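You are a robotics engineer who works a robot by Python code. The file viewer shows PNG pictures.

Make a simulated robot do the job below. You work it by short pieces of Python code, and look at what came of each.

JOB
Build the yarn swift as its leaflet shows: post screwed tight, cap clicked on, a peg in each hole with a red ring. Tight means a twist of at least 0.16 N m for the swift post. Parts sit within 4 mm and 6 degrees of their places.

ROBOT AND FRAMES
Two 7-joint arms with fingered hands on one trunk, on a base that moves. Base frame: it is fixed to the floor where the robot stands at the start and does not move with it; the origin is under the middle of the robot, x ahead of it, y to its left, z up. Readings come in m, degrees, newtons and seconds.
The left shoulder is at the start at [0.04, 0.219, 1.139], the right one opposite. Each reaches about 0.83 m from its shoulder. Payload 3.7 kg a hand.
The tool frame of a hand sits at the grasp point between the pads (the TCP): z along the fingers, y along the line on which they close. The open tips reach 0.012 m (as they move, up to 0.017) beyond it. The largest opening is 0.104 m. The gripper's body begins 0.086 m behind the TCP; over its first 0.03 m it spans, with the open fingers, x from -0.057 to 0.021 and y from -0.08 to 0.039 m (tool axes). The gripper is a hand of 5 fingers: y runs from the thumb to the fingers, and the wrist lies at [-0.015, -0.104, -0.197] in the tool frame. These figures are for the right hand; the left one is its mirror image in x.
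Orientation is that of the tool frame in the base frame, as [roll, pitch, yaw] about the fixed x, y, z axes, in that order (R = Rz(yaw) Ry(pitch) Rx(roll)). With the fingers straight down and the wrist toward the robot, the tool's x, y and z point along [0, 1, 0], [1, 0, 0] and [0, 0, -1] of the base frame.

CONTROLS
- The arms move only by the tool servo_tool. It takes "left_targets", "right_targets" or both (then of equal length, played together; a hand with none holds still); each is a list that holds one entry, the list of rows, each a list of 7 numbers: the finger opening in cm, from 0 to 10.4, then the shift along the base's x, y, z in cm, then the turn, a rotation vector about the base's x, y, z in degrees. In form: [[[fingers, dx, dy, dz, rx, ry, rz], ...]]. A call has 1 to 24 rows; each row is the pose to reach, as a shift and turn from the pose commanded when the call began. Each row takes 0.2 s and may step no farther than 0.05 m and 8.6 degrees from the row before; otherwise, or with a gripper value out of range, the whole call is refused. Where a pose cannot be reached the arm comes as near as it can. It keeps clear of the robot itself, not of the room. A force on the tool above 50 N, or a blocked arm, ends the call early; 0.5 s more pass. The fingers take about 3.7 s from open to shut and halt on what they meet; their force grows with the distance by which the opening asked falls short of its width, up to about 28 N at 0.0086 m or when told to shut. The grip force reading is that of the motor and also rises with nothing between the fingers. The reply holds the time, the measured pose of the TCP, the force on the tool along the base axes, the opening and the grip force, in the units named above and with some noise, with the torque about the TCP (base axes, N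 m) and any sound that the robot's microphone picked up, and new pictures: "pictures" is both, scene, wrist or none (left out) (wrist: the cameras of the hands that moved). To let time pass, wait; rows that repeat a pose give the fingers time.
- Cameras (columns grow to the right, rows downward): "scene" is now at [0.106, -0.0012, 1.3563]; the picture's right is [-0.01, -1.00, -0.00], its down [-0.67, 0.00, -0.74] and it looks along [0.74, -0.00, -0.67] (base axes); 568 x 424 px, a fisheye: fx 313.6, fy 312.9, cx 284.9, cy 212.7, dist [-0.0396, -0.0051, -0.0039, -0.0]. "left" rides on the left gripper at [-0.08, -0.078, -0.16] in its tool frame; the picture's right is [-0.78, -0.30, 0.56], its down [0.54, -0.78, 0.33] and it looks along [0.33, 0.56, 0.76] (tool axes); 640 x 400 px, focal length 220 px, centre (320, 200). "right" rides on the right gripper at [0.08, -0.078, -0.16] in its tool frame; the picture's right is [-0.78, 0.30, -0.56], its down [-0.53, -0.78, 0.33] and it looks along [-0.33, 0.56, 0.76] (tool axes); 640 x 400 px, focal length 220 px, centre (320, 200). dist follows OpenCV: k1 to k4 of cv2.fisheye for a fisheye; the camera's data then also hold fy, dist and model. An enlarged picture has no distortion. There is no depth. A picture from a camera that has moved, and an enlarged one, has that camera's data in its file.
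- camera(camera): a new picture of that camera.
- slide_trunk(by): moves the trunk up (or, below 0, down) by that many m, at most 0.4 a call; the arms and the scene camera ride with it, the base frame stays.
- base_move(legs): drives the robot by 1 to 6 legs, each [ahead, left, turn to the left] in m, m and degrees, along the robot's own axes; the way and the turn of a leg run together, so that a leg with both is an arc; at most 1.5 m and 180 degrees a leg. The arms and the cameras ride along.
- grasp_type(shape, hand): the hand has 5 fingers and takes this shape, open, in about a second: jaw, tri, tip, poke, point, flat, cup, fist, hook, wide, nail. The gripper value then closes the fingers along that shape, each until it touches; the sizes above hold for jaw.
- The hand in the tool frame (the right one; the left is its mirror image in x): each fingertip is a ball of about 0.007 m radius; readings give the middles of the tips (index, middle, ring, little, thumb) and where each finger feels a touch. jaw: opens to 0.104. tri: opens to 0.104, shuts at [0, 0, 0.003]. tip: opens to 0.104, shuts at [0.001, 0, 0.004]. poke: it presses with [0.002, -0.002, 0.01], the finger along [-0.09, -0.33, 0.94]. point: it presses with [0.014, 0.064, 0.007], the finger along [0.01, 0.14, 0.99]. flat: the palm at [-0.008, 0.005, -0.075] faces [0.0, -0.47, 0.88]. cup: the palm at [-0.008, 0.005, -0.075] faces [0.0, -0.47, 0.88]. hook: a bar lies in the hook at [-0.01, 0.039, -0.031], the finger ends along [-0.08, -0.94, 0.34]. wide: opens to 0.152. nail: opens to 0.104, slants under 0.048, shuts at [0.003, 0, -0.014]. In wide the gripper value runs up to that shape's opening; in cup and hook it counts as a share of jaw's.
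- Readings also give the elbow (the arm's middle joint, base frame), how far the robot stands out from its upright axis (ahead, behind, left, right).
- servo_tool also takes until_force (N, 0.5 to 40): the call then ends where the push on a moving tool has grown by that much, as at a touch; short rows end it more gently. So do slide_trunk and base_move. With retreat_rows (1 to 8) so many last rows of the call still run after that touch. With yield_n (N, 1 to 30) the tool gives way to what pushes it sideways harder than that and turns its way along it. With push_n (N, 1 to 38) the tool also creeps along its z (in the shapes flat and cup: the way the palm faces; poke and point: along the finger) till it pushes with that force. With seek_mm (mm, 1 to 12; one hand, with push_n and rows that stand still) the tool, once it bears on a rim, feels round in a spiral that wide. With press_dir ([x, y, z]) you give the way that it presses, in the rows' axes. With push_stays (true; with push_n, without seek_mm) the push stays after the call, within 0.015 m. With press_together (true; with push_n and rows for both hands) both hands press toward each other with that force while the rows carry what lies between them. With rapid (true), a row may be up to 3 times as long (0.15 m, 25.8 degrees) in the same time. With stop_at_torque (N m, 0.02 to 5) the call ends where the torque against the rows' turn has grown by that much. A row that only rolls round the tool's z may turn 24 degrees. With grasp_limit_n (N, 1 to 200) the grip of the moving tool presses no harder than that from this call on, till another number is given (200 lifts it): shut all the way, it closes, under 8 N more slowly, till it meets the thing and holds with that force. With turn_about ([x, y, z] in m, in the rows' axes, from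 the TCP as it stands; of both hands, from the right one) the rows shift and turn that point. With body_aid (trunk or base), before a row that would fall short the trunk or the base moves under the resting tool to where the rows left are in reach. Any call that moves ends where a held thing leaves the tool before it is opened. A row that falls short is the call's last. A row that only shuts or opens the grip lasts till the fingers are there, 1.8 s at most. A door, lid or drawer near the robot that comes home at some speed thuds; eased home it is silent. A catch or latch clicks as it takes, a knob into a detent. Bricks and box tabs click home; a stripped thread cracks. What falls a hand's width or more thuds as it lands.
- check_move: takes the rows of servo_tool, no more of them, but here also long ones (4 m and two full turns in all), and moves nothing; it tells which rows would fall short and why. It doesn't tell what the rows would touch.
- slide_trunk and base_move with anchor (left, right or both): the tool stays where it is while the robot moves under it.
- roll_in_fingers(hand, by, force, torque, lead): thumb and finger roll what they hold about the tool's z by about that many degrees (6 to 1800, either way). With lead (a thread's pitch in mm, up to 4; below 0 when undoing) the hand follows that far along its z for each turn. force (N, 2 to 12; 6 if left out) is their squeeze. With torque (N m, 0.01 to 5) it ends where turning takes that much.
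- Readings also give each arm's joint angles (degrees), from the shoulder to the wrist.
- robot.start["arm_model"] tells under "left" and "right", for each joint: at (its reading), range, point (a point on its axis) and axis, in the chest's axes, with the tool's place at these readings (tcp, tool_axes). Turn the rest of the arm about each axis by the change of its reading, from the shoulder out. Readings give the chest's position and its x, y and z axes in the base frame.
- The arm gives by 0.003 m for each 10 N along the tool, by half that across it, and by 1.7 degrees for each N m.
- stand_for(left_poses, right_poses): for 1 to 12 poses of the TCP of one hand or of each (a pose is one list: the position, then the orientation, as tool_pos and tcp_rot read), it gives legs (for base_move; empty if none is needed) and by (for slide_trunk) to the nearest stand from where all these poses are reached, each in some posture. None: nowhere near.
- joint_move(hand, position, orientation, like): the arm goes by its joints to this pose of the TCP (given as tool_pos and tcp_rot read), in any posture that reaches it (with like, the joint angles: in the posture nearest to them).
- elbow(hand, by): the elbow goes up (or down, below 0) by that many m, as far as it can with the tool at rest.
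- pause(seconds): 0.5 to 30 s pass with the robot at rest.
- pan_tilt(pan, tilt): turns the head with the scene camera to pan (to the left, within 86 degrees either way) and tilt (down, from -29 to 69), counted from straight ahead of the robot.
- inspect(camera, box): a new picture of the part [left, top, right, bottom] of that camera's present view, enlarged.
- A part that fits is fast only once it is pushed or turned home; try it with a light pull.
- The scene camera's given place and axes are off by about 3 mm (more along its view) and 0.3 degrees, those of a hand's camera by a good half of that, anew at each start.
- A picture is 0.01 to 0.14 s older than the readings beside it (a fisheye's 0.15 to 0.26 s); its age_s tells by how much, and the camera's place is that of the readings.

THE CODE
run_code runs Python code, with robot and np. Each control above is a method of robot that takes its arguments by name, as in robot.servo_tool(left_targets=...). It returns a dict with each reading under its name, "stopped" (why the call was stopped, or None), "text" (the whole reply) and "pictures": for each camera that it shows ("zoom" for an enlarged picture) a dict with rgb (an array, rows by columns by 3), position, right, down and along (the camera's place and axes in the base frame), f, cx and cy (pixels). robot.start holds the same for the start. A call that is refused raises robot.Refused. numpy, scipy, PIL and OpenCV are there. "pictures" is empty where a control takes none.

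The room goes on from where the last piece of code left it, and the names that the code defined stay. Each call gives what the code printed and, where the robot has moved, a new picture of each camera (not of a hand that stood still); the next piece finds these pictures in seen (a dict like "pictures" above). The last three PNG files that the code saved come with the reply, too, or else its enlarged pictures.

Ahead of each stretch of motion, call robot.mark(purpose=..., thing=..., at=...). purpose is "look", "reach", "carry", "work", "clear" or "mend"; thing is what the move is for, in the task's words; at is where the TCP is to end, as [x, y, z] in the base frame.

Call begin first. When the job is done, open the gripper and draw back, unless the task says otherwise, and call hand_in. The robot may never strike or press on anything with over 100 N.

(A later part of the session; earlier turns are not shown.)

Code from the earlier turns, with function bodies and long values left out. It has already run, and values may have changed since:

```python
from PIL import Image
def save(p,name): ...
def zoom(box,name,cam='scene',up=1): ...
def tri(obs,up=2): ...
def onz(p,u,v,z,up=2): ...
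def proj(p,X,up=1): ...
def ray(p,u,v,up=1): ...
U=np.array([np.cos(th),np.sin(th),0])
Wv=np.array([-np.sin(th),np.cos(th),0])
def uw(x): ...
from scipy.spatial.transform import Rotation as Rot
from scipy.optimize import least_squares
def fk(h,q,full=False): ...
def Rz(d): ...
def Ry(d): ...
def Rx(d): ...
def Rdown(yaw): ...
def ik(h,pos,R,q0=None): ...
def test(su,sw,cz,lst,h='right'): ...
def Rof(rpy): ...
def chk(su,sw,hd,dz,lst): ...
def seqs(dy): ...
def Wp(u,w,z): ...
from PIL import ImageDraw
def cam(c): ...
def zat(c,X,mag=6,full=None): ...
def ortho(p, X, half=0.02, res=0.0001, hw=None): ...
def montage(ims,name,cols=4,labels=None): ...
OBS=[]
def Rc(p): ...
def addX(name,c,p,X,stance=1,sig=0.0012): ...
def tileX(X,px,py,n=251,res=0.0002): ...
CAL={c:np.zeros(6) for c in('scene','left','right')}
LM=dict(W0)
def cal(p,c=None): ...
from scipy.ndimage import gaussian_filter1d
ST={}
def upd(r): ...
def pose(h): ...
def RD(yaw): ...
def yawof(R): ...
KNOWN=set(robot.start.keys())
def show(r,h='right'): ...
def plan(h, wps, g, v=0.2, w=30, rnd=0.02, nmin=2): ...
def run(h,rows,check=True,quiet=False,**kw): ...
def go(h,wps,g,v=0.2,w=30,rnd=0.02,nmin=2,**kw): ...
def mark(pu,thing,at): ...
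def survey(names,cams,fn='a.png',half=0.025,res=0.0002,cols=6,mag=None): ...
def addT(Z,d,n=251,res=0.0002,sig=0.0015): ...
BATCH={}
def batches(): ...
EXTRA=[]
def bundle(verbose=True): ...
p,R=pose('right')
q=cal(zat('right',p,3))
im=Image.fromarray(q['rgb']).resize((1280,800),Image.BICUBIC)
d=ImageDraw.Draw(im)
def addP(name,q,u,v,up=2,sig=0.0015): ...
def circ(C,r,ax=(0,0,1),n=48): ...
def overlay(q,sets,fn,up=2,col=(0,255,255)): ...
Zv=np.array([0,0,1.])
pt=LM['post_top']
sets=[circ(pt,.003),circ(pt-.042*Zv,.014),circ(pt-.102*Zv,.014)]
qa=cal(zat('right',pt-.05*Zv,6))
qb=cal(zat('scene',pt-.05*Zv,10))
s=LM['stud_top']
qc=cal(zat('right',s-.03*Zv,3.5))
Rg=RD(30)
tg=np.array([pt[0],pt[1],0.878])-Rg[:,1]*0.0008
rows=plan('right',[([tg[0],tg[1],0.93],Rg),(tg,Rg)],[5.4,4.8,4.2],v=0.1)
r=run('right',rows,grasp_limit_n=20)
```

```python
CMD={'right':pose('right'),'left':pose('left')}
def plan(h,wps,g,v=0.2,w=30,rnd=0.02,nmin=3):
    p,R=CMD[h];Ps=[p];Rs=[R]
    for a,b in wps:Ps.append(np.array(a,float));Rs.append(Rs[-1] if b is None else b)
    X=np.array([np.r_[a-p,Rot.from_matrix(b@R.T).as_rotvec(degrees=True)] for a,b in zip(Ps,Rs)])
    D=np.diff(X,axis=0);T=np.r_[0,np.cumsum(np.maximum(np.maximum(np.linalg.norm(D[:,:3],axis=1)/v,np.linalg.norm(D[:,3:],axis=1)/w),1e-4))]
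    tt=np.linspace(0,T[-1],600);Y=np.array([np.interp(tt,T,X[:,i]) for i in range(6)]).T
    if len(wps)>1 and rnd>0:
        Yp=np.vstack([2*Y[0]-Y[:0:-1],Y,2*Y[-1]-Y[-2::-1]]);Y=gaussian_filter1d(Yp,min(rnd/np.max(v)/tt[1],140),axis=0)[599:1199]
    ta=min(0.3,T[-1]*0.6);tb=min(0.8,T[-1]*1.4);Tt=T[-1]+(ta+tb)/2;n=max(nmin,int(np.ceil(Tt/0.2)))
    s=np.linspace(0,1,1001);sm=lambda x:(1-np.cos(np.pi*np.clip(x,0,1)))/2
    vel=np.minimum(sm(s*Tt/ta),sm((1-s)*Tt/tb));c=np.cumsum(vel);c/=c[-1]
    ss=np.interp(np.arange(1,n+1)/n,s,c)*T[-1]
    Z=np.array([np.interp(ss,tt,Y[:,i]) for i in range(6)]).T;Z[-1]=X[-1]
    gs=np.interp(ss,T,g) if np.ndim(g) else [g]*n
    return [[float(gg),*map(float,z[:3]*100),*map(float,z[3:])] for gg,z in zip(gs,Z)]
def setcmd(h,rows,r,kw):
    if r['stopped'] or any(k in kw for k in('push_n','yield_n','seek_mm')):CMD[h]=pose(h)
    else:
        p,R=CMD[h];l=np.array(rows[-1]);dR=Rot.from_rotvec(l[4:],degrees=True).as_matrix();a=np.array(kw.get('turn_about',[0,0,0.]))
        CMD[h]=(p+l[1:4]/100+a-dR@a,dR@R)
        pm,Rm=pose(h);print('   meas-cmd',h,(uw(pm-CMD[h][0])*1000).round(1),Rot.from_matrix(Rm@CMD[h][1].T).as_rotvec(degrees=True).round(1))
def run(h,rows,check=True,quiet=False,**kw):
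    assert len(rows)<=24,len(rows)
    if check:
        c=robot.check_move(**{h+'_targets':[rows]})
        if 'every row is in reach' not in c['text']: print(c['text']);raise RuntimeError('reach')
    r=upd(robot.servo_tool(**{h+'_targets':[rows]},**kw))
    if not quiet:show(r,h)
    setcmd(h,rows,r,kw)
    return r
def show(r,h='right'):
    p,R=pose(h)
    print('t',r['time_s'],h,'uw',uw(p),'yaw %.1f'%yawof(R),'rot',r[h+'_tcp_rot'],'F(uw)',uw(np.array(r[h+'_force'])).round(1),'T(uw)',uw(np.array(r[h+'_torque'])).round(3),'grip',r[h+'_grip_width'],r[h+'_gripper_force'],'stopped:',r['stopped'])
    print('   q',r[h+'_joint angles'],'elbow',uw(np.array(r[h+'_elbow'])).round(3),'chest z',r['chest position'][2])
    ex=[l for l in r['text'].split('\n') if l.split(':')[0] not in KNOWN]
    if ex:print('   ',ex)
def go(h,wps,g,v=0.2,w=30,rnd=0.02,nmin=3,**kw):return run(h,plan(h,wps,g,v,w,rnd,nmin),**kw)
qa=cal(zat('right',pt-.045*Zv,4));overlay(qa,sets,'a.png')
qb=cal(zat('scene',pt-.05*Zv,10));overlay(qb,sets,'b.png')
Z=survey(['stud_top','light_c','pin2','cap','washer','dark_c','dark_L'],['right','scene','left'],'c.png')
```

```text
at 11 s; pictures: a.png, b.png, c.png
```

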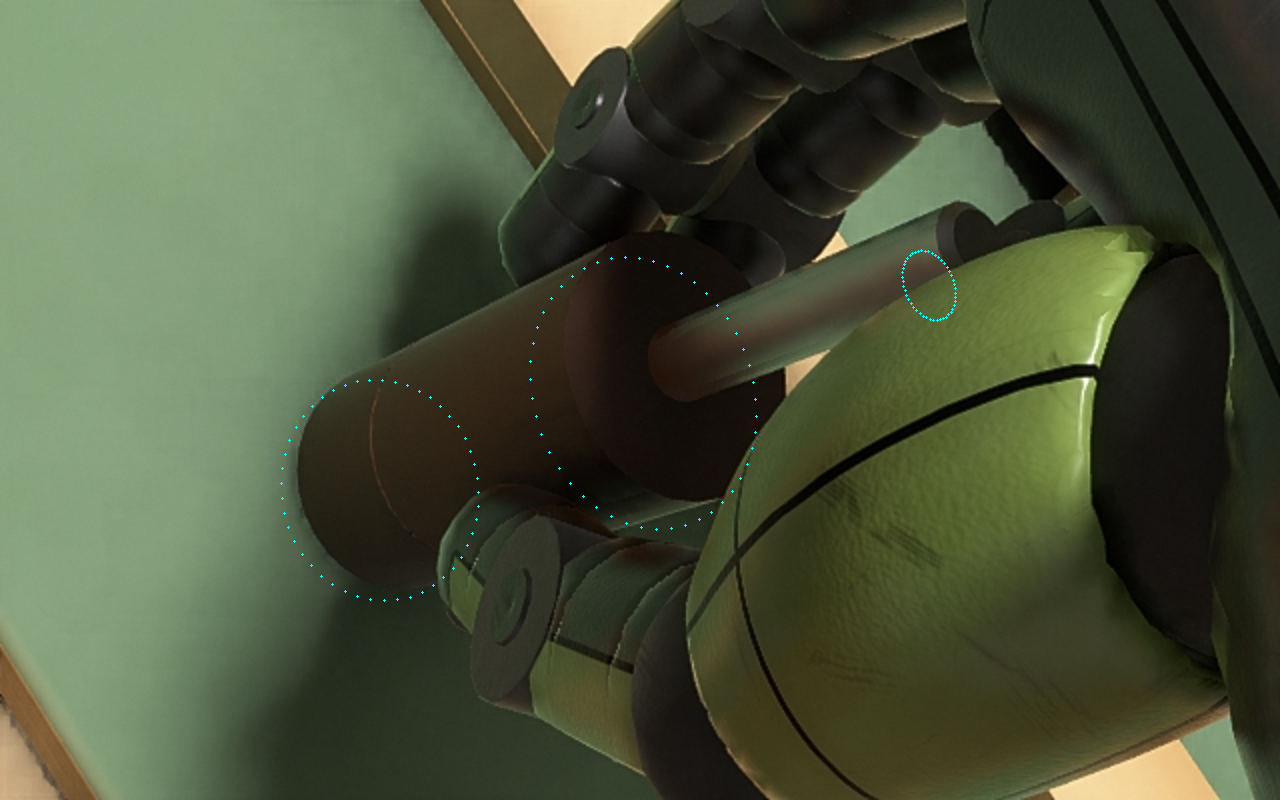

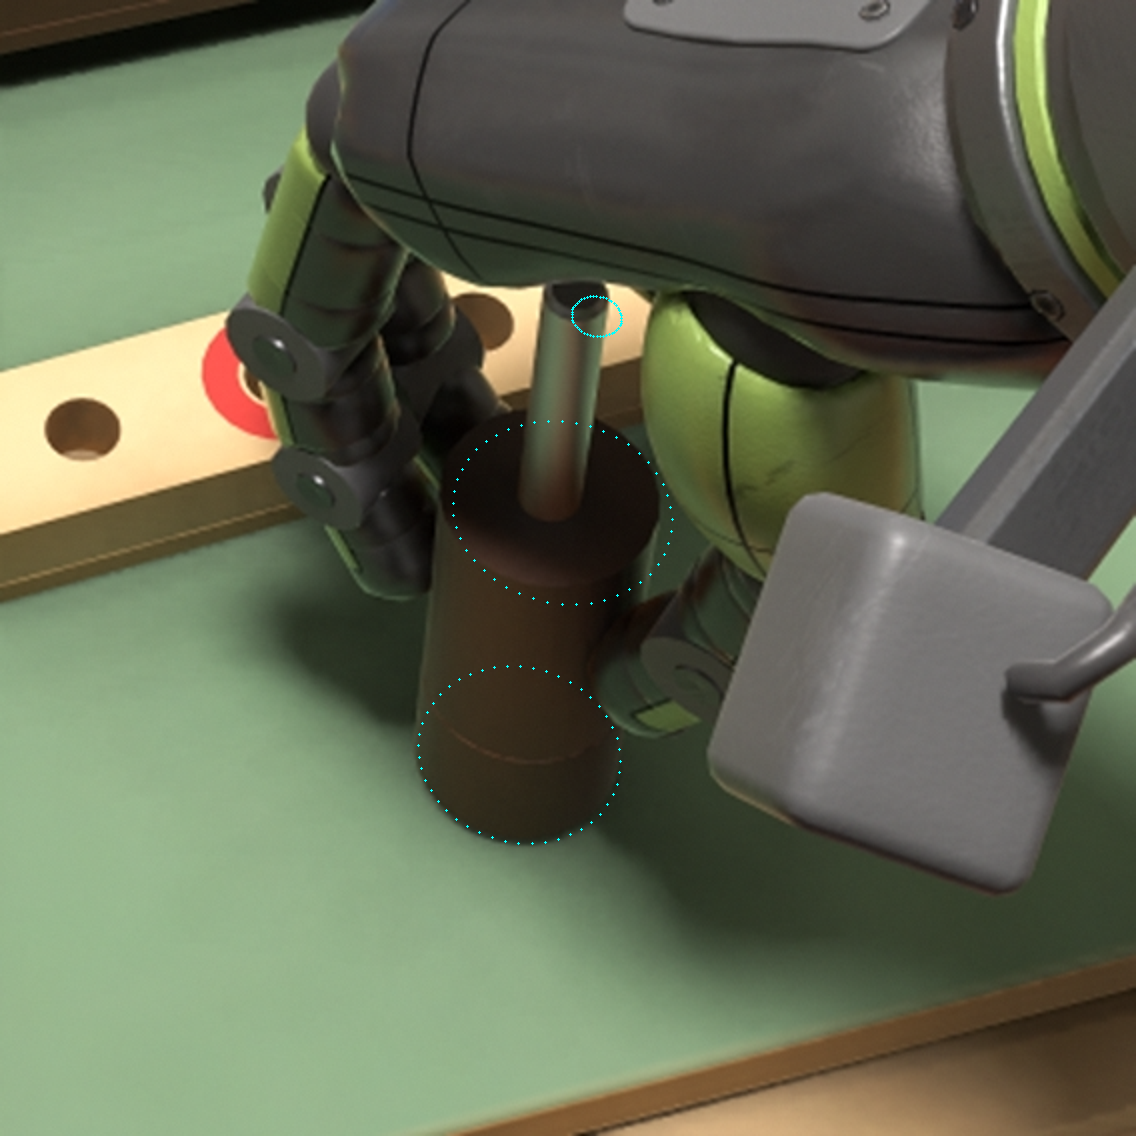

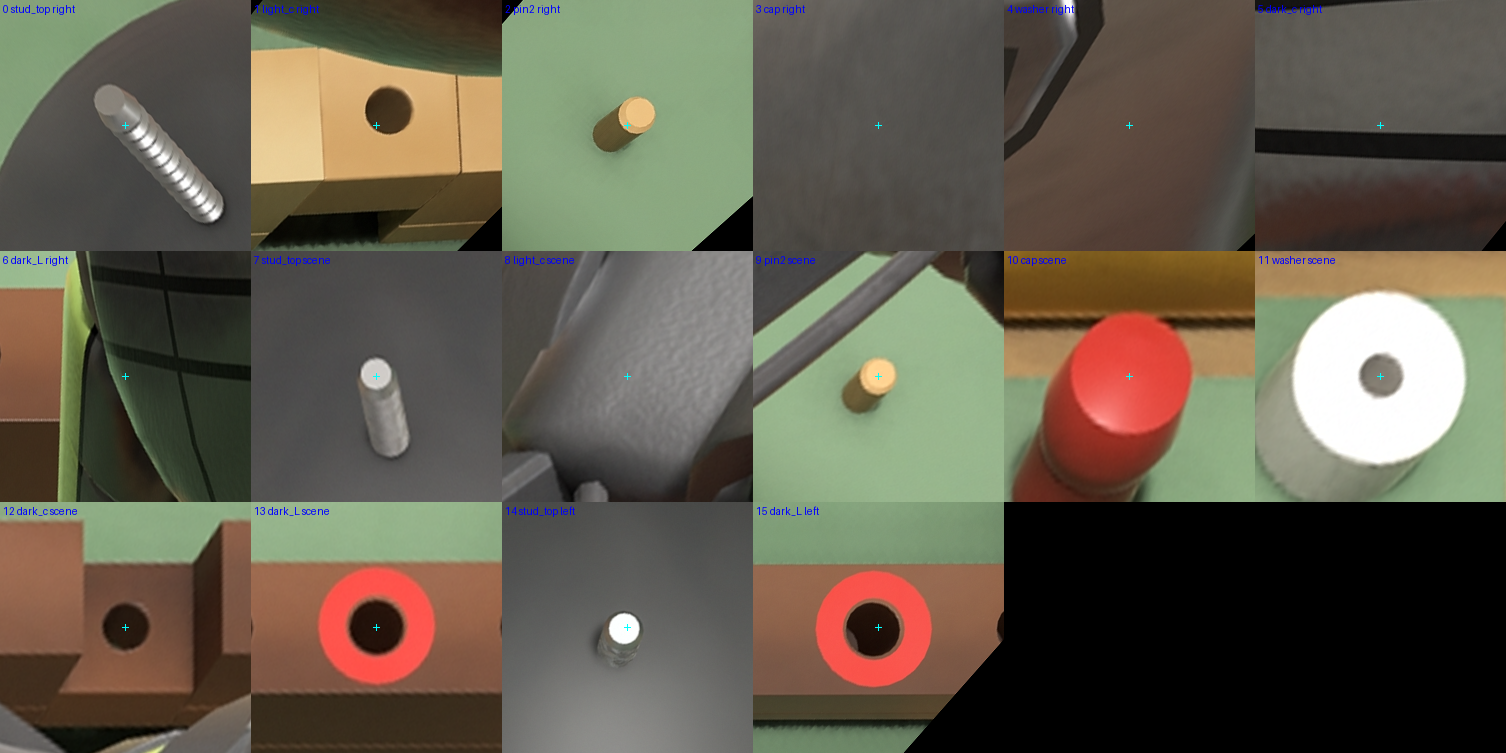

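```python
addT(Z,{0:(109,100),1:(389,110),2:(637.5,114.5),7:(376,373.5),9:(878.5,374.5),10:(1131.5,373),11:(1379,378),12:(126,626.5),13:(377,625),14:(624,628),15:(873.5,629)})
LOOSE={('scene',5.1):(.0004,.004),('scene',1.3):(.0004,.004),('right',8.7):(.0015,.005),('right',5.1):(.001,.0015),('left',5.1):(.001,.0015)}
def bundle(verbose=True):
    B,bi=batches();names=sorted({o[0] for o in OBS});idx={n:i for i,n in enumerate(names)};cs=['scene','left','right']
    pri=np.r_[[.002,.002,.004],[.004]*3,[.0013,.0013,.0022],[.0025]*3,[.0013,.0013,.0022],[.0025]*3,.006,.006,.001,.001,.001,.008]
    for b in B: l=LOOSE.get(b,(.0004,.0012));pri=np.r_[pri,[l[0]]*3,[l[1]]*3]
    ng=len(pri);ni=np.array([idx[o[0]] for o in OBS]);ci=np.array([cs.index(o[1]) for o in OBS]);s0=np.array([o[2]==0 for o in OBS])
    pos=np.array([o[3] for o in OBS]);Rr=np.array([o[4] for o in OBS]);dd=np.array([o[5] for o in OBS]);sg=np.array([o[6] for o in OBS])*0.4
    def f(x,res=False):
        g=x[:ng]*pri;X=x[ng:].reshape(-1,3)*1e-3;Y=X[ni].copy();Y[s0]+=np.cross(g[21:24],Y[s0])+g[18:21]
        m=g[:18].reshape(3,6)[ci]+g[24:].reshape(-1,6)[bi]
        e=np.einsum('nji,nj->ni',Rr,Y-pos)-m[:,:3];e=e-np.cross(m[:,3:],e);e/=np.linalg.norm(e,axis=1)[:,None];out=(e-dd)/sg[:,None]
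        return out if res else np.r_[out.ravel(),x[:ng],[(X[idx[n]]@a-v)/s for n,a,v,s in EXTRA]]
    s=least_squares(f,np.r_[np.zeros(ng),np.ravel([LM[n] for n in names])*1e3],loss='soft_l1',f_scale=2)
    g=s.x[:ng]*pri;sd=np.sqrt(np.diag(np.linalg.pinv(s.jac.T@s.jac)))
    for i,c in enumerate(cs):
        CAL[c]=g[6*i:6*i+6];print(c,(g[6*i:6*i+3]*1000).round(1),np.degrees(g[6*i+3:6*i+6]).round(2),'sd',((sd[:ng]*pri)[6*i:6*i+3]*1000).round(1))
    print('rms',np.sqrt((f(s.x,True)**2).sum(1).mean()/2))
    for b,m in list(zip(B,g[24:].reshape(-1,6)))[(0 if verbose is True else -3):]:print('  batch',b,(m[:3]*1000).round(1),np.degrees(m[3:]).round(2))
    for n in names:
        LM[n]=s.x[ng:].reshape(-1,3)[idx[n]]*1e-3
        if verbose is True or (verbose and n in verbose):print(n,uw(LM[n]),(sd[ng:].reshape(-1,3)[idx[n]]).round(1))
    for o,e in zip(OBS,f(s.x,True)):
        if np.linalg.norm(e)>3:print('outlier',o[:3],np.linalg.norm(e))
bundle()
qa=cal(qa['raw']);qb=cal(qb['raw'])
def fitcyl(obs,C0,ax0=(0,0,1),fixz=None,up=2):
    # obs: (picture, kind, h, r, [(u,v)..]); kind 'c' rim circle at height h along the axis, 's' side line
    def f(x):
        C=x[:3];ax=np.array([x[3],x[4],1.]);ax/=np.linalg.norm(ax);out=[]
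        for q,kind,h,r,uvs in obs:
            for u,v in uvs:
                o,d=ray(q,u,v,up)
                if kind=='s':
                    n=np.cross(d,ax);n/=np.linalg.norm(n);out.append(abs((o-C)@n)-r)
                else:
                    c=C+ax*h;X=o+d*((c-o)@ax)/(d@ax);out.append((np.linalg.norm(X-c)-r)*0.8)
        if fixz is not None:out.append((C[2]-fixz)*3)
        return np.array(out)*1000
    s=least_squares(f,np.r_[C0,ax0[0],ax0[1]],x_scale=[.001]*3+[.02]*2);ax=np.array([s.x[3],s.x[4],1.]);ax/=np.linalg.norm(ax)
    print('fit',uw(s.x[:3]),'tilt uw deg',np.degrees(uw(ax)[:2]).round(2),'res',s.fun.round(2));return s.x[:3],ax
ob=[(qa,'c',0,.014,[(298,465),(313,410),(313,533),(360,578)]),(qa,'c',.06,.014,[(565,340),(650,232),(600,450),(695,500)]),(qa,'s',0,.014,[(400,350),(560,268)]),(qa,'s',0,.004,[(800,266),(930,212),(800,359)]),
(qb,'c',0,.014,[(520,842),(450,818),(590,822)]),(qb,'s',0,.014,[(427,640),(418,720)]),(qb,'c',.06,.014,[(555,586),(441,495),(659,505)]),(qb,'s',0,.004,[(539,330),(521,480),(604,340),(586,480)])]
C,ax=fitcyl(ob,LM['post_top']-.102*Zv)
p,R=pose('right');print('tool',R.T@(C-p),R.T@ax)
HC,HA=R.T@(C-p),R.T@ax
```

```text
scene [ 0.3 -0.3  2.8] [-0.18 -0.01 -0.11] sd [1.  1.  1.5]
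left [ 2.3 -0.7 -2.3] [ 0.05  0.18 -0.04] sd [1.1 0.8 1.5]
right [0.1 1.  2.1] [-0.01 -0.03  0.03] sd [0.6 0.6 1.4]
rms 0.46335825711839834
  batch ('scene', 5.1) [ 0. -0.  0.] [ 0.1  -0.02 -0.03]
  batch ('left', 5.1) [ 0.3 -0.5 -0.3] [ 0.02  0.03 -0.01]
  batch ('right', 5.1) [-0.1  0.5 -1.3] [-0.02 -0.07  0.04]
  batch ('scene', 1.3) [-0. -0. -0.] [-0.13 -0.01  0.  ]
  batch ('left', 1.3) [-0.1  0.2  0.1] [-0.03 -0.03  0.02]
  batch ('right', 1.3) [0.3 0.  0.1] [0.01 0.07 0.01]
  batch ('right', 8.7) [ 0.7 -0.2  0.3] [0.15 0.16 0.02]
  batch ('scene', 8.7) [0.  0.  0.1] [-0.01 -0.    0.  ]
  batch ('right', 11.5) [-0.3  0.   0.2] [-0.   -0.04 -0.02]
  batch ('scene', 11.5) [-0.  0. -0.] [-0.01  0.   -0.01]
  batch ('left', 11.5) [ 0.2 -0.2 -0.1] [ 0.03  0.05 -0.03]
cap [ 0.7901 -0.391   0.858 ] [2.  0.7 1.9]
dark_L [ 0.7111 -0.257   0.8613] [1.5 0.7 1.7]
dark_R [ 0.7108 -0.5763  0.8621] [2.5 1.2 2.2]
dark_c [ 0.7113 -0.417   0.8519] [1.7 0.6 1.9]
light_L [ 0.6236 -0.2653  0.8515] [1.3 0.6 1.8]
light_R [ 0.632  -0.5778  0.8599] [4.5 1.8 3.9]
light_c [ 0.6321 -0.4248  0.8511] [1.5 0.6 1.8]
lightcorner_b [ 0.6088 -0.2167  0.834 ] [1.3 0.7 1.9]
lightcorner_t [ 0.608  -0.2161  0.8507] [1.3 0.7 1.9]
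lightcorner_t2 [ 0.6343 -0.2151  0.8505] [1.4 0.7 1.9]
peg1 [ 0.586  -0.472   0.9313] [1.5 0.8 1.7]
peg2 [ 0.5857 -0.5165  0.9318] [2.1 1.1 2.1]
peg3 [ 0.5837 -0.5597  0.9333] [4.2 1.8 3.4]
peg4 [ 0.5885 -0.6093  0.9294] [5.5 2.6 4.2]
pin1 [ 0.5812 -0.342   0.8405] [1.2 0.5 1.9]
pin2 [ 0.5663 -0.4001  0.8404] [1.3 0.6 1.9]
post_sh [ 0.5657 -0.2821  0.8933] [1.5 0.7 2.1]
post_top [ 0.5661 -0.2822  0.9348] [1.1 0.5 1.5]
rack_b [ 0.5726 -0.4525  0.8341] [2.1 1.1 2.6]
rack_t [ 0.5702 -0.4464  0.8513] [2.  1.1 2.5]
stud_bot [ 0.6842 -0.0498  0.8639] [5.4 2.3 6.9]
stud_top [ 0.6828 -0.0497  0.8812] [1.2 1.2 1.6]
tipI [ 0.5931 -0.2553  0.9528] [0.4 0.4 0.4]
tipM [ 0.6021 -0.2702  0.9529] [0.4 0.4 0.4]
washer [ 0.7898 -0.6061  0.8426] [3.3 1.4 2.7]
outlier ('cap', 'right', 0) 3.4049485020911296
fit [ 0.5666 -0.2818  0.8335] tilt uw deg [1.99 0.33] res [-0.33  0.01 -0.32 -0.43 -0.16 -0.04  0.07 -0.18  0.22  0.12  0.06 -0.18 -0.09  0.25  0.31  0.39 -0.32 -0.21  0.09 -0.03 -0.21  0.02 -0.07 -0.09
  0.17]
tool [0.0016 0.0015 0.0431] [-0.0123  0.0382 -0.9992]
at 11 s; pictures: none, as the robot has not moved
```

```python
def RU(d):return Rot.from_rotvec(U*d,degrees=True).as_matrix()
def RW(d):return Rot.from_rotvec(Wv*d,degrees=True).as_matrix()
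def ikw(h,p,R,q0=None):
    Cc=np.array(ST['chest axes']).T;cp=np.array(ST['chest position'])
    q,e=ik(h,Cc.T@(p-cp),Cc.T@R,ST[h+'_joint angles'] if q0 is None else q0);return q,e,uw(cp+Cc@fk(h,q,True)[2][3])
for (u,w,z,yaw,ro) in [(0.64,0.26,0.98,-30,-25),(0.66,0.26,0.98,-40,-15),(0.66,0.25,1.0,-20,-35),(0.66,0.25,1.0,-50,0)]:
    pL=Wp(u,w,z);RL=RU(ro)@RD(yaw);print(ikw('left',pL,RL))
    c=dict(position=pL+RL@np.array([-.08,-.078,-.16]),right=RL@np.array([-.78,-.3,.56]),down=RL@np.array([.54,-.78,.33]),along=RL@np.array([.33,.56,.76]),f=220,cx=320,cy=200)
    print(uw(c['position']),[proj(c,Wp(*x)).round() for x in [(.683,-.05,.88),(.683,-.05,.97),(.552,.042,.96),(.775,.081,.96),(.814,-.142,.96),(.59,-.18,.96)]])
    print(robot.check_move(left_targets=[plan('left',[(pL,RL)],10.3)])['text'])
def align(a,b):
    v=np.cross(a,b);return Rot.from_rotvec(v/max(np.linalg.norm(v),1e-12)*np.arctan2(np.linalg.norm(v),a@b)).as_matrix()
def heldpose(X,yaw,HC,HA):
    R=RD(yaw);R=align(R@HA,Zv)@R;return np.asarray(X)-R@HC,R
for y in (70,60,50,0,-50,-60,-70):print(y,ikw('right',*heldpose(LM['stud_top']-.01*Zv,y,HC,HA)))
```

```text
(array([ 17.227 ,  58.2067,  12.9005,  96.0379,  97.0751, -83.1015, -14.8596]), np.float64(0.00021010728824889243), array([0.3022, 0.3785, 0.9878]))
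[0.5325 0.3002 1.1378] [array([448., 135.]), array([455.,  82.]), array([545., 144.]), array([351., 124.]), array([410.,  62.]), array([571.,  51.])]
every row is in reach
left fingertips at the last pose, as now bent (base frame): [[0.565, 0.452, 0.992], [0.569, 0.467, 0.985], [0.573, 0.484, 0.982], [0.57, 0.506, 0.993], [0.452, 0.473, 0.966]]
(array([ 30.7626,  65.6759,  -7.2807,  91.9411, 100.8583, -79.3277, -26.1136]), np.float64(0.00021705503232085215), array([0.3203, 0.3944, 1.034 ]))
[0.5488 0.2906 1.1374] [array([437., 103.]), array([433.,  47.]), array([547.,  90.]), array([336., 117.]), array([380.,  38.]), array([545., -16.])]
every row is in reach
left fingertips at the last pose, as now bent (base frame): [[0.58, 0.448, 0.988], [0.587, 0.463, 0.984], [0.594, 0.48, 0.984], [0.594, 0.499, 0.999], [0.473, 0.491, 0.968]]
(array([ 21.3287,  56.11  ,  11.488 ,  93.7664,  96.6381, -81.3966,  -1.9473]), np.float64(0.00018333796694147543), array([0.3165, 0.372 , 0.9835]))
[0.5593 0.302  1.1589] [array([463., 186.]), array([484., 140.]), array([560., 230.]), array([374., 153.]), array([443., 105.]), array([599., 139.])]
every row is in reach
left fingertips at the last pose, as now bent (base frame): [[0.589, 0.461, 1.012], [0.591, 0.474, 1.002], [0.592, 0.491, 0.997], [0.586, 0.514, 1.004], [0.474, 0.459, 0.987]]
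(array([ 58.3293,  71.8761, -38.8015,  95.1014, 100.9807, -79.4501, -30.4242]), np.float64(0.00017466870723212096), array([0.3376, 0.4039, 1.0933]))
[0.5486 0.2583 1.16  ] [array([402.,  72.]), array([383.,  20.]), array([504.,  48.]), array([307., 119.]), array([326.,  16.]), array([480., -84.])]
every row is in reach
left fingertips at the last pose, as now bent (base frame): [[0.579, 0.43, 0.997], [0.588, 0.444, 0.996], [0.597, 0.458, 1.0], [0.602, 0.473, 1.019], [0.48, 0.493, 0.998]]
70 (array([  99.8617,   19.4983, -108.9387,   94.8285,  -90.0307,   34.6569, -171.    ]), np.float64(17.529988930933506), array([ 0.533 , -0.4209,  1.1842]))
60 (array([  84.7936,   21.4651,  -88.9012,   94.7713, -106.0061,   51.7716, -163.3506]), np.float64(0.0007240777341660321), array([ 0.5324, -0.4303,  1.1112]))
50 (array([  83.2969,   20.8332,  -87.3368,   98.0485, -116.5834,   57.0208, -147.5997]), np.float64(0.00029092728502208744), array([ 0.5327, -0.427 ,  1.1038]))
0 (array([  90.3663,    7.4868,  -96.0485,   97.9152, -129.7534,   86.0095,  -86.5347]), np.float64(0.0002435257597393143), array([ 0.5485, -0.3545,  1.1382]))
-50 (array([  98.7161,  -12.0514, -107.0068,   72.5297, -104.4486,  101.9315,  -48.294 ]), np.float64(0.0006823189774834769), array([ 0.5355, -0.2479,  1.1789]))
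-60 (array([  98.3132,  -15.4566, -107.9544,   65.1094,  -99.8424,  104.9783,  -43.4219]), np.float64(0.0009040269105718629), array([ 0.5304, -0.2299,  1.1757]))
-70 (array([  97.2604,  -18.7422, -108.5156,   56.8902,  -96.0249,  108.2108,  -39.1481]), np.float64(0.00123569053729085), array([ 0.5248, -0.2129,  1.1692]))
at 11 s; pictures: scene
```

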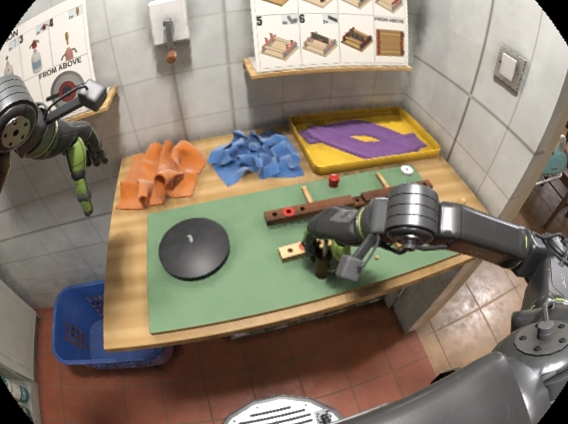

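```python
def run2(rl,rr,**kw):
    n=max(len(rl),len(rr));rl=rl+[rl[-1]]*(n-len(rl));rr=rr+[rr[-1]]*(n-len(rr))
    c=robot.check_move(left_targets=[rl],right_targets=[rr])
    if 'every row is in reach' not in c['text']: print(c['text']);raise RuntimeError('reach')
    r=upd(robot.servo_tool(left_targets=[rl],right_targets=[rr],**kw))
    for h,rows in(('left',rl),('right',rr)):show(r,h);setcmd(h,rows,r,kw)
    return r
tp,tR=heldpose(LM['stud_top']+.010*Zv,58,HC,HA)
p,R=CMD['right']
rr=plan('right',[(p+.04*Zv,R),(p+.07*Zv+(tp-p)*[.2,.2,0],R),(tp+.012*Zv,tR),(tp,tR)],1.8,v=0.17,rnd=0.012)
rl=plan('left',[(Wp(.66,.25,.96),RU(-28)@RD(-30))],10.3,v=0.17)
print(len(rr),len(rl))
mark('carry','swift post',tp)
r=run2(rl,rr)
def postsets(C,ax):return [circ(C+.102*ax,.003,ax),circ(C+.06*ax,.014,ax),circ(C,.014,ax)]
p,R=pose('right');C,ax=p+R@HC,R@HA;s=LM['stud_top']
sets=postsets(C,ax)+[circ(s,.003),circ(s-.018*Zv,.004)]
qa=cal(zat('right',C+.02*Zv,5));overlay(qa,sets,'a.png')
qb=cal(zat('scene',C+.03*Zv,10));overlay(qb,sets,'b.png')
qc=cal(zat('left',C+.04*Zv,4.5));overlay(qc,sets,'c.png');
```

```text
13 10
t 13.7 left uw [0.6601 0.2438 0.9623] yaw -26.4 rot [165.8, 23.4, 78.2] F(uw) [-0.2 -0.3 -0.7] T(uw) [ 0.031 -0.033  0.04 ] grip 0.1036 0.1 stopped: stopped in row 9 (right hand): the held thing left the tool; the commanded pose is now the measured one
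   q [30.7, 80.3, -28.0, 94.8, 122.5, -54.2, -23.7] elbow [0.284 0.419 1.093] chest z 1.1386
    ["left joints allow a turn about the tool's z of: [80.0, -210.0]", "right joints allow a turn about the tool's z of: [350.0, -10.0]", 'stopped in row 9 (right hand): the held thing left the tool; the commanded pose is now the measured one']
t 13.7 right uw [ 0.6516 -0.1135  0.948 ] yaw 48.8 rot [178.6, 0.9, 159.1] F(uw) [ 0.3 -0.6 -0.2] T(uw) [-0.009  0.003 -0.01 ] grip 0.0181 0.1 stopped: stopped in row 9 (right hand): the held thing left the tool; the commanded pose is now the measured one
   q [63.1, 25.6, -56.7, 111.5, -123.2, 81.9, -157.5] elbow [ 0.497 -0.454  1.015] chest z 1.1386
    ["left joints allow a turn about the tool's z of: [80.0, -210.0]", "right joints allow a turn about the tool's z of: [350.0, -10.0]", 'stopped in row 9 (right hand): the held thing left the tool; the commanded pose is now the measured one']
at 14 s; pictures: scene, right, left, a.png, b.png, c.png
```

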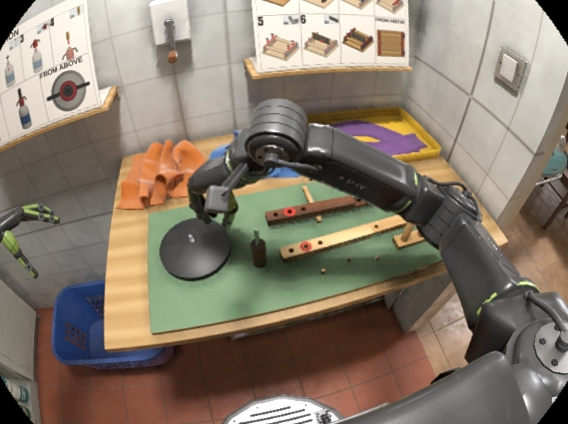

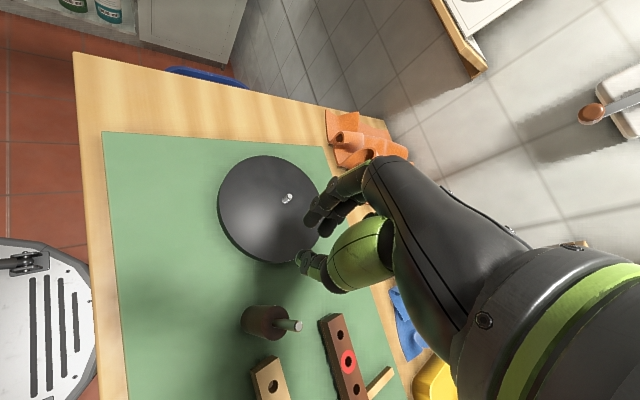

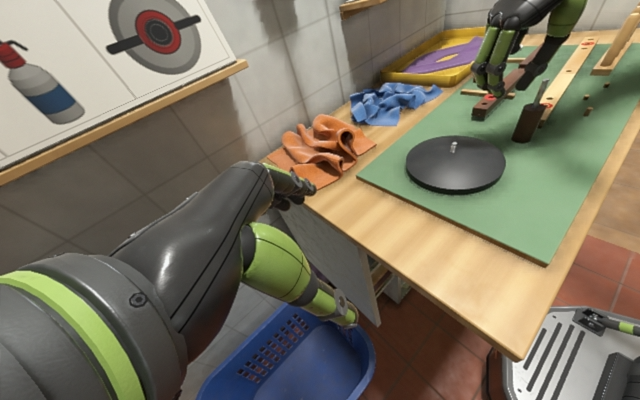

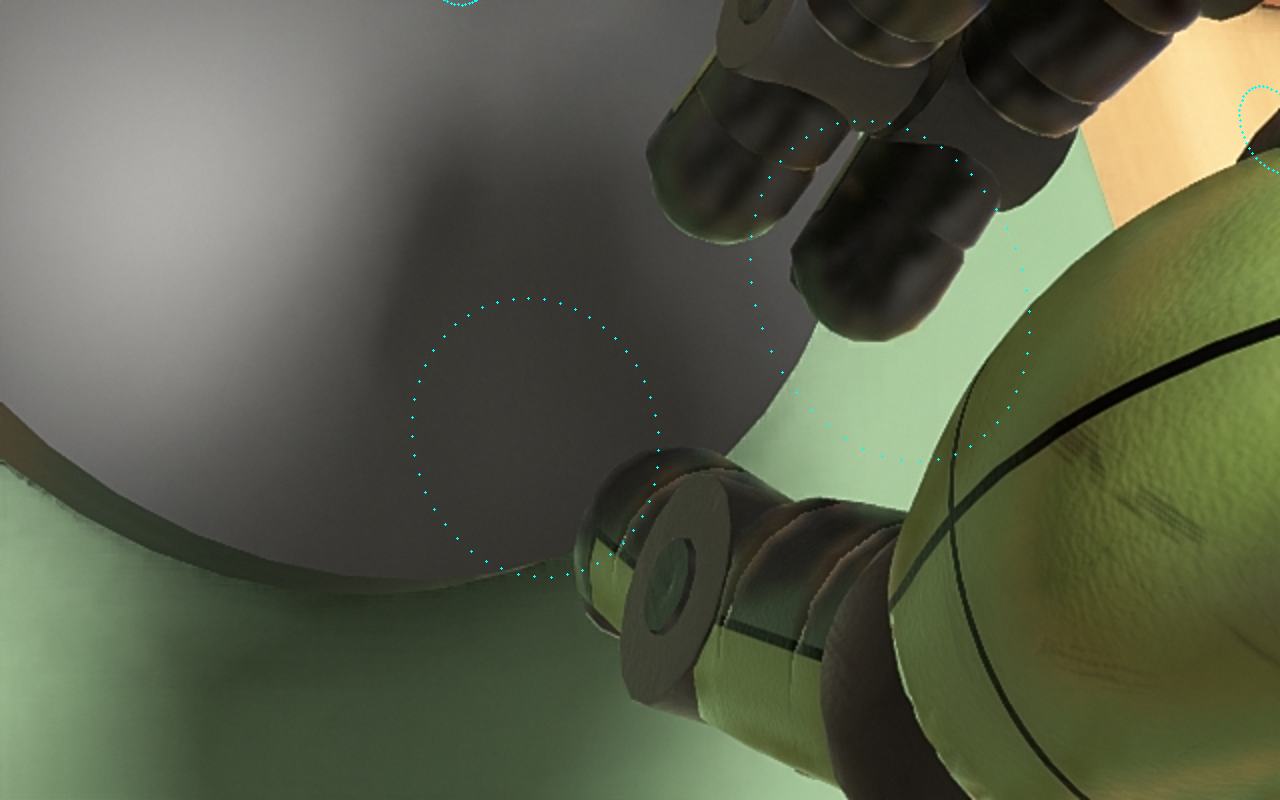

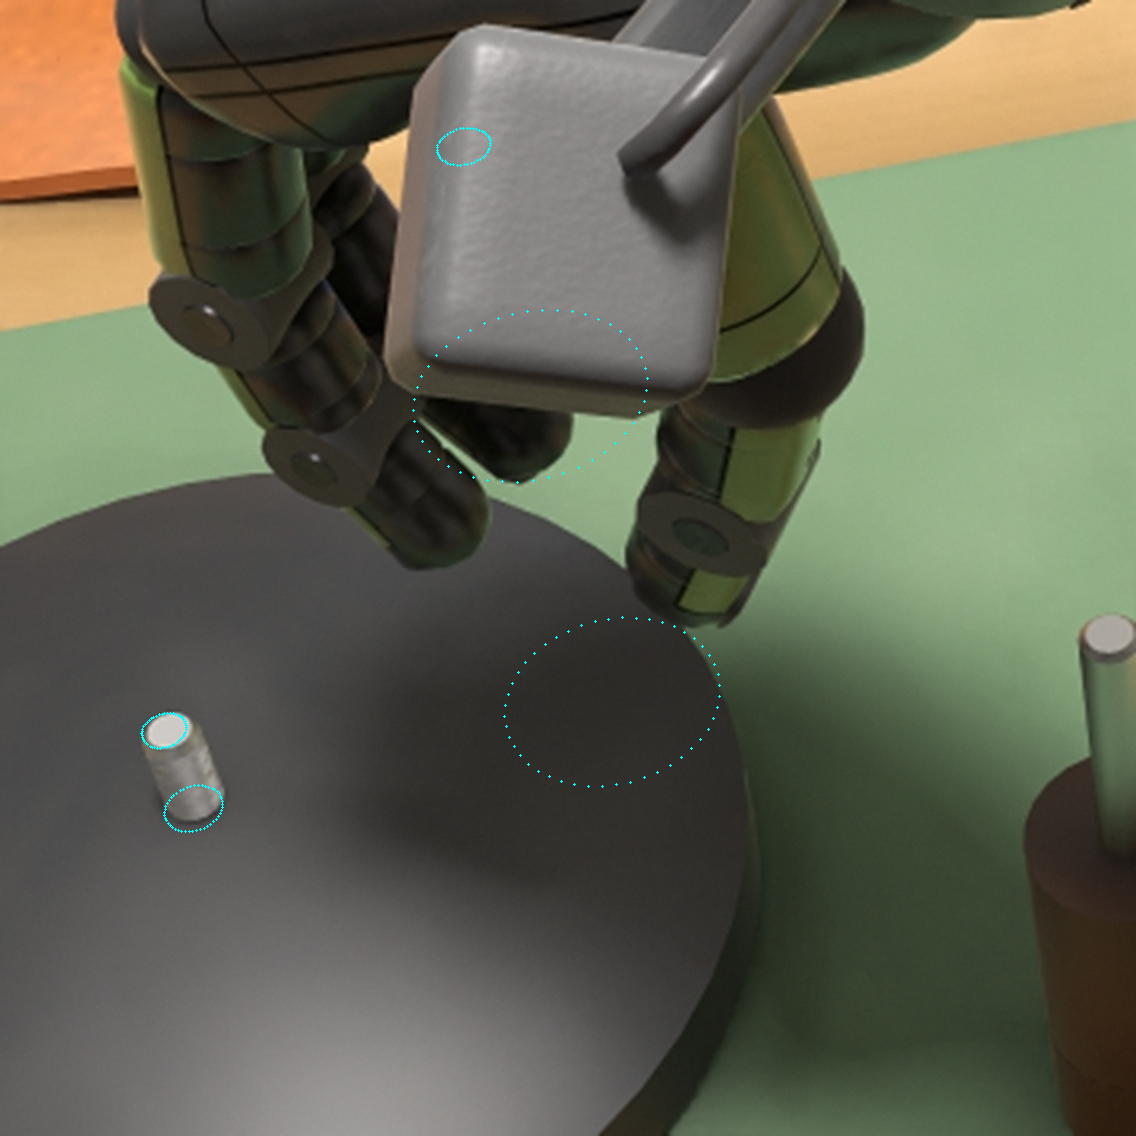

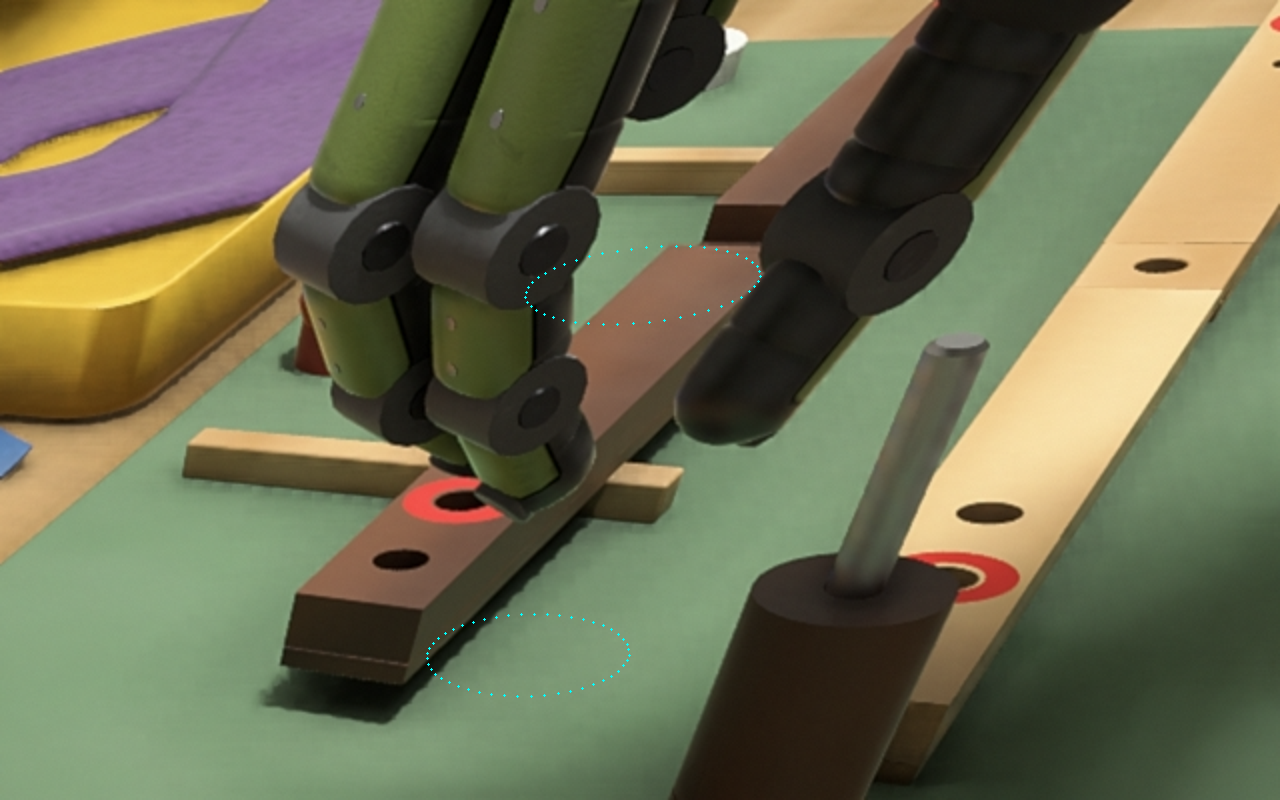

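```python
print(r['text'])
LM['post2']=onz(cal(seen['scene'],'scene'),256,231,0.9348,1);print(uw(LM['post2']))
LM['pin3']=LM['post_top']*[1,1,0]+[0,0,.8405]
Z=survey(['stud_top','post2','light_c','light_L','dark_L','pin1','pin2','pin3'],['right','scene','left'],'a.png')
qa=cal(zat('right',LM['post2']-.06*Zv,3));overlay(qa,[],'b.png')
qb=cal(zat('scene',LM['post2']-.05*Zv,8));overlay(qb,[],'c.png');
```

```text
time_s: 13.7
left_tool_pos: [0.5345, 0.4577, 0.9623]
left_tcp_rot: [165.8, 23.4, 78.2]
left_force: [-0.1, -0.4, -0.7]
left_torque: [0.04, -0.02, 0.04]
left_grip_width: 0.1036
left_gripper_force: 0.1
left_shape: jaw
left_fingertips: [[-0.0066, 0.0577, 0.0026], [0.0104, 0.0596, 0.0052], [0.0276, 0.0598, -0.0005], [0.0429, 0.0575, -0.0192], [-0.0001, -0.0595, 0.0018]]
left_joint angles: [30.7, 80.3, -28.0, 94.8, 122.5, -54.2, -23.7]
left_elbow: [0.1205, 0.4918, 1.0929]
right_tool_pos: [0.6505, 0.1196, 0.948]
right_tcp_rot: [178.6, 0.9, 159.1]
right_force: [0.5, -0.5, -0.2]
right_torque: [-0.01, 0.0, -0.01]
right_grip_width: 0.0181
right_gripper_force: 0.1
right_shape: tri
right_fingertips: [[0.0074, 0.0161, 0.0039], [-0.0086, 0.0166, 0.0036], [-0.0253, -0.007, -0.0578], [-0.0361, -0.0066, -0.0636], [0.0007, -0.0163, 0.0033]]
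right_joint angles: [63.1, 25.6, -56.7, 111.5, -123.2, 81.9, -157.5]
right_elbow: [0.6234, -0.2538, 1.0152]
left joints allow a turn about the tool's z of: [80.0, -210.0]
right joints allow a turn about the tool's z of: [350.0, -10.0]
trunk travel left (down, up): [-0.376, 0.096]
robot x, y, heading: [0.2181, -0.038, 20.1]
stands out: [0.546, 0.359, 0.592, 0.413]
chest position: [0.222, -0.0355, 1.1386]
chest axes: [[0.9396, 0.3422, -0.0015], [-0.3422, 0.9396, -0.0013], [0.0009, 0.0017, 1.0]]
head pan, tilt: [-15.0, 47.9]
stopped in row 9 (right hand): the held thing left the tool; the commanded pose is now the measured one
[ 0.6207 -0.1717  0.9348]
at 14 s; pictures: a.png, b.png, c.png
```

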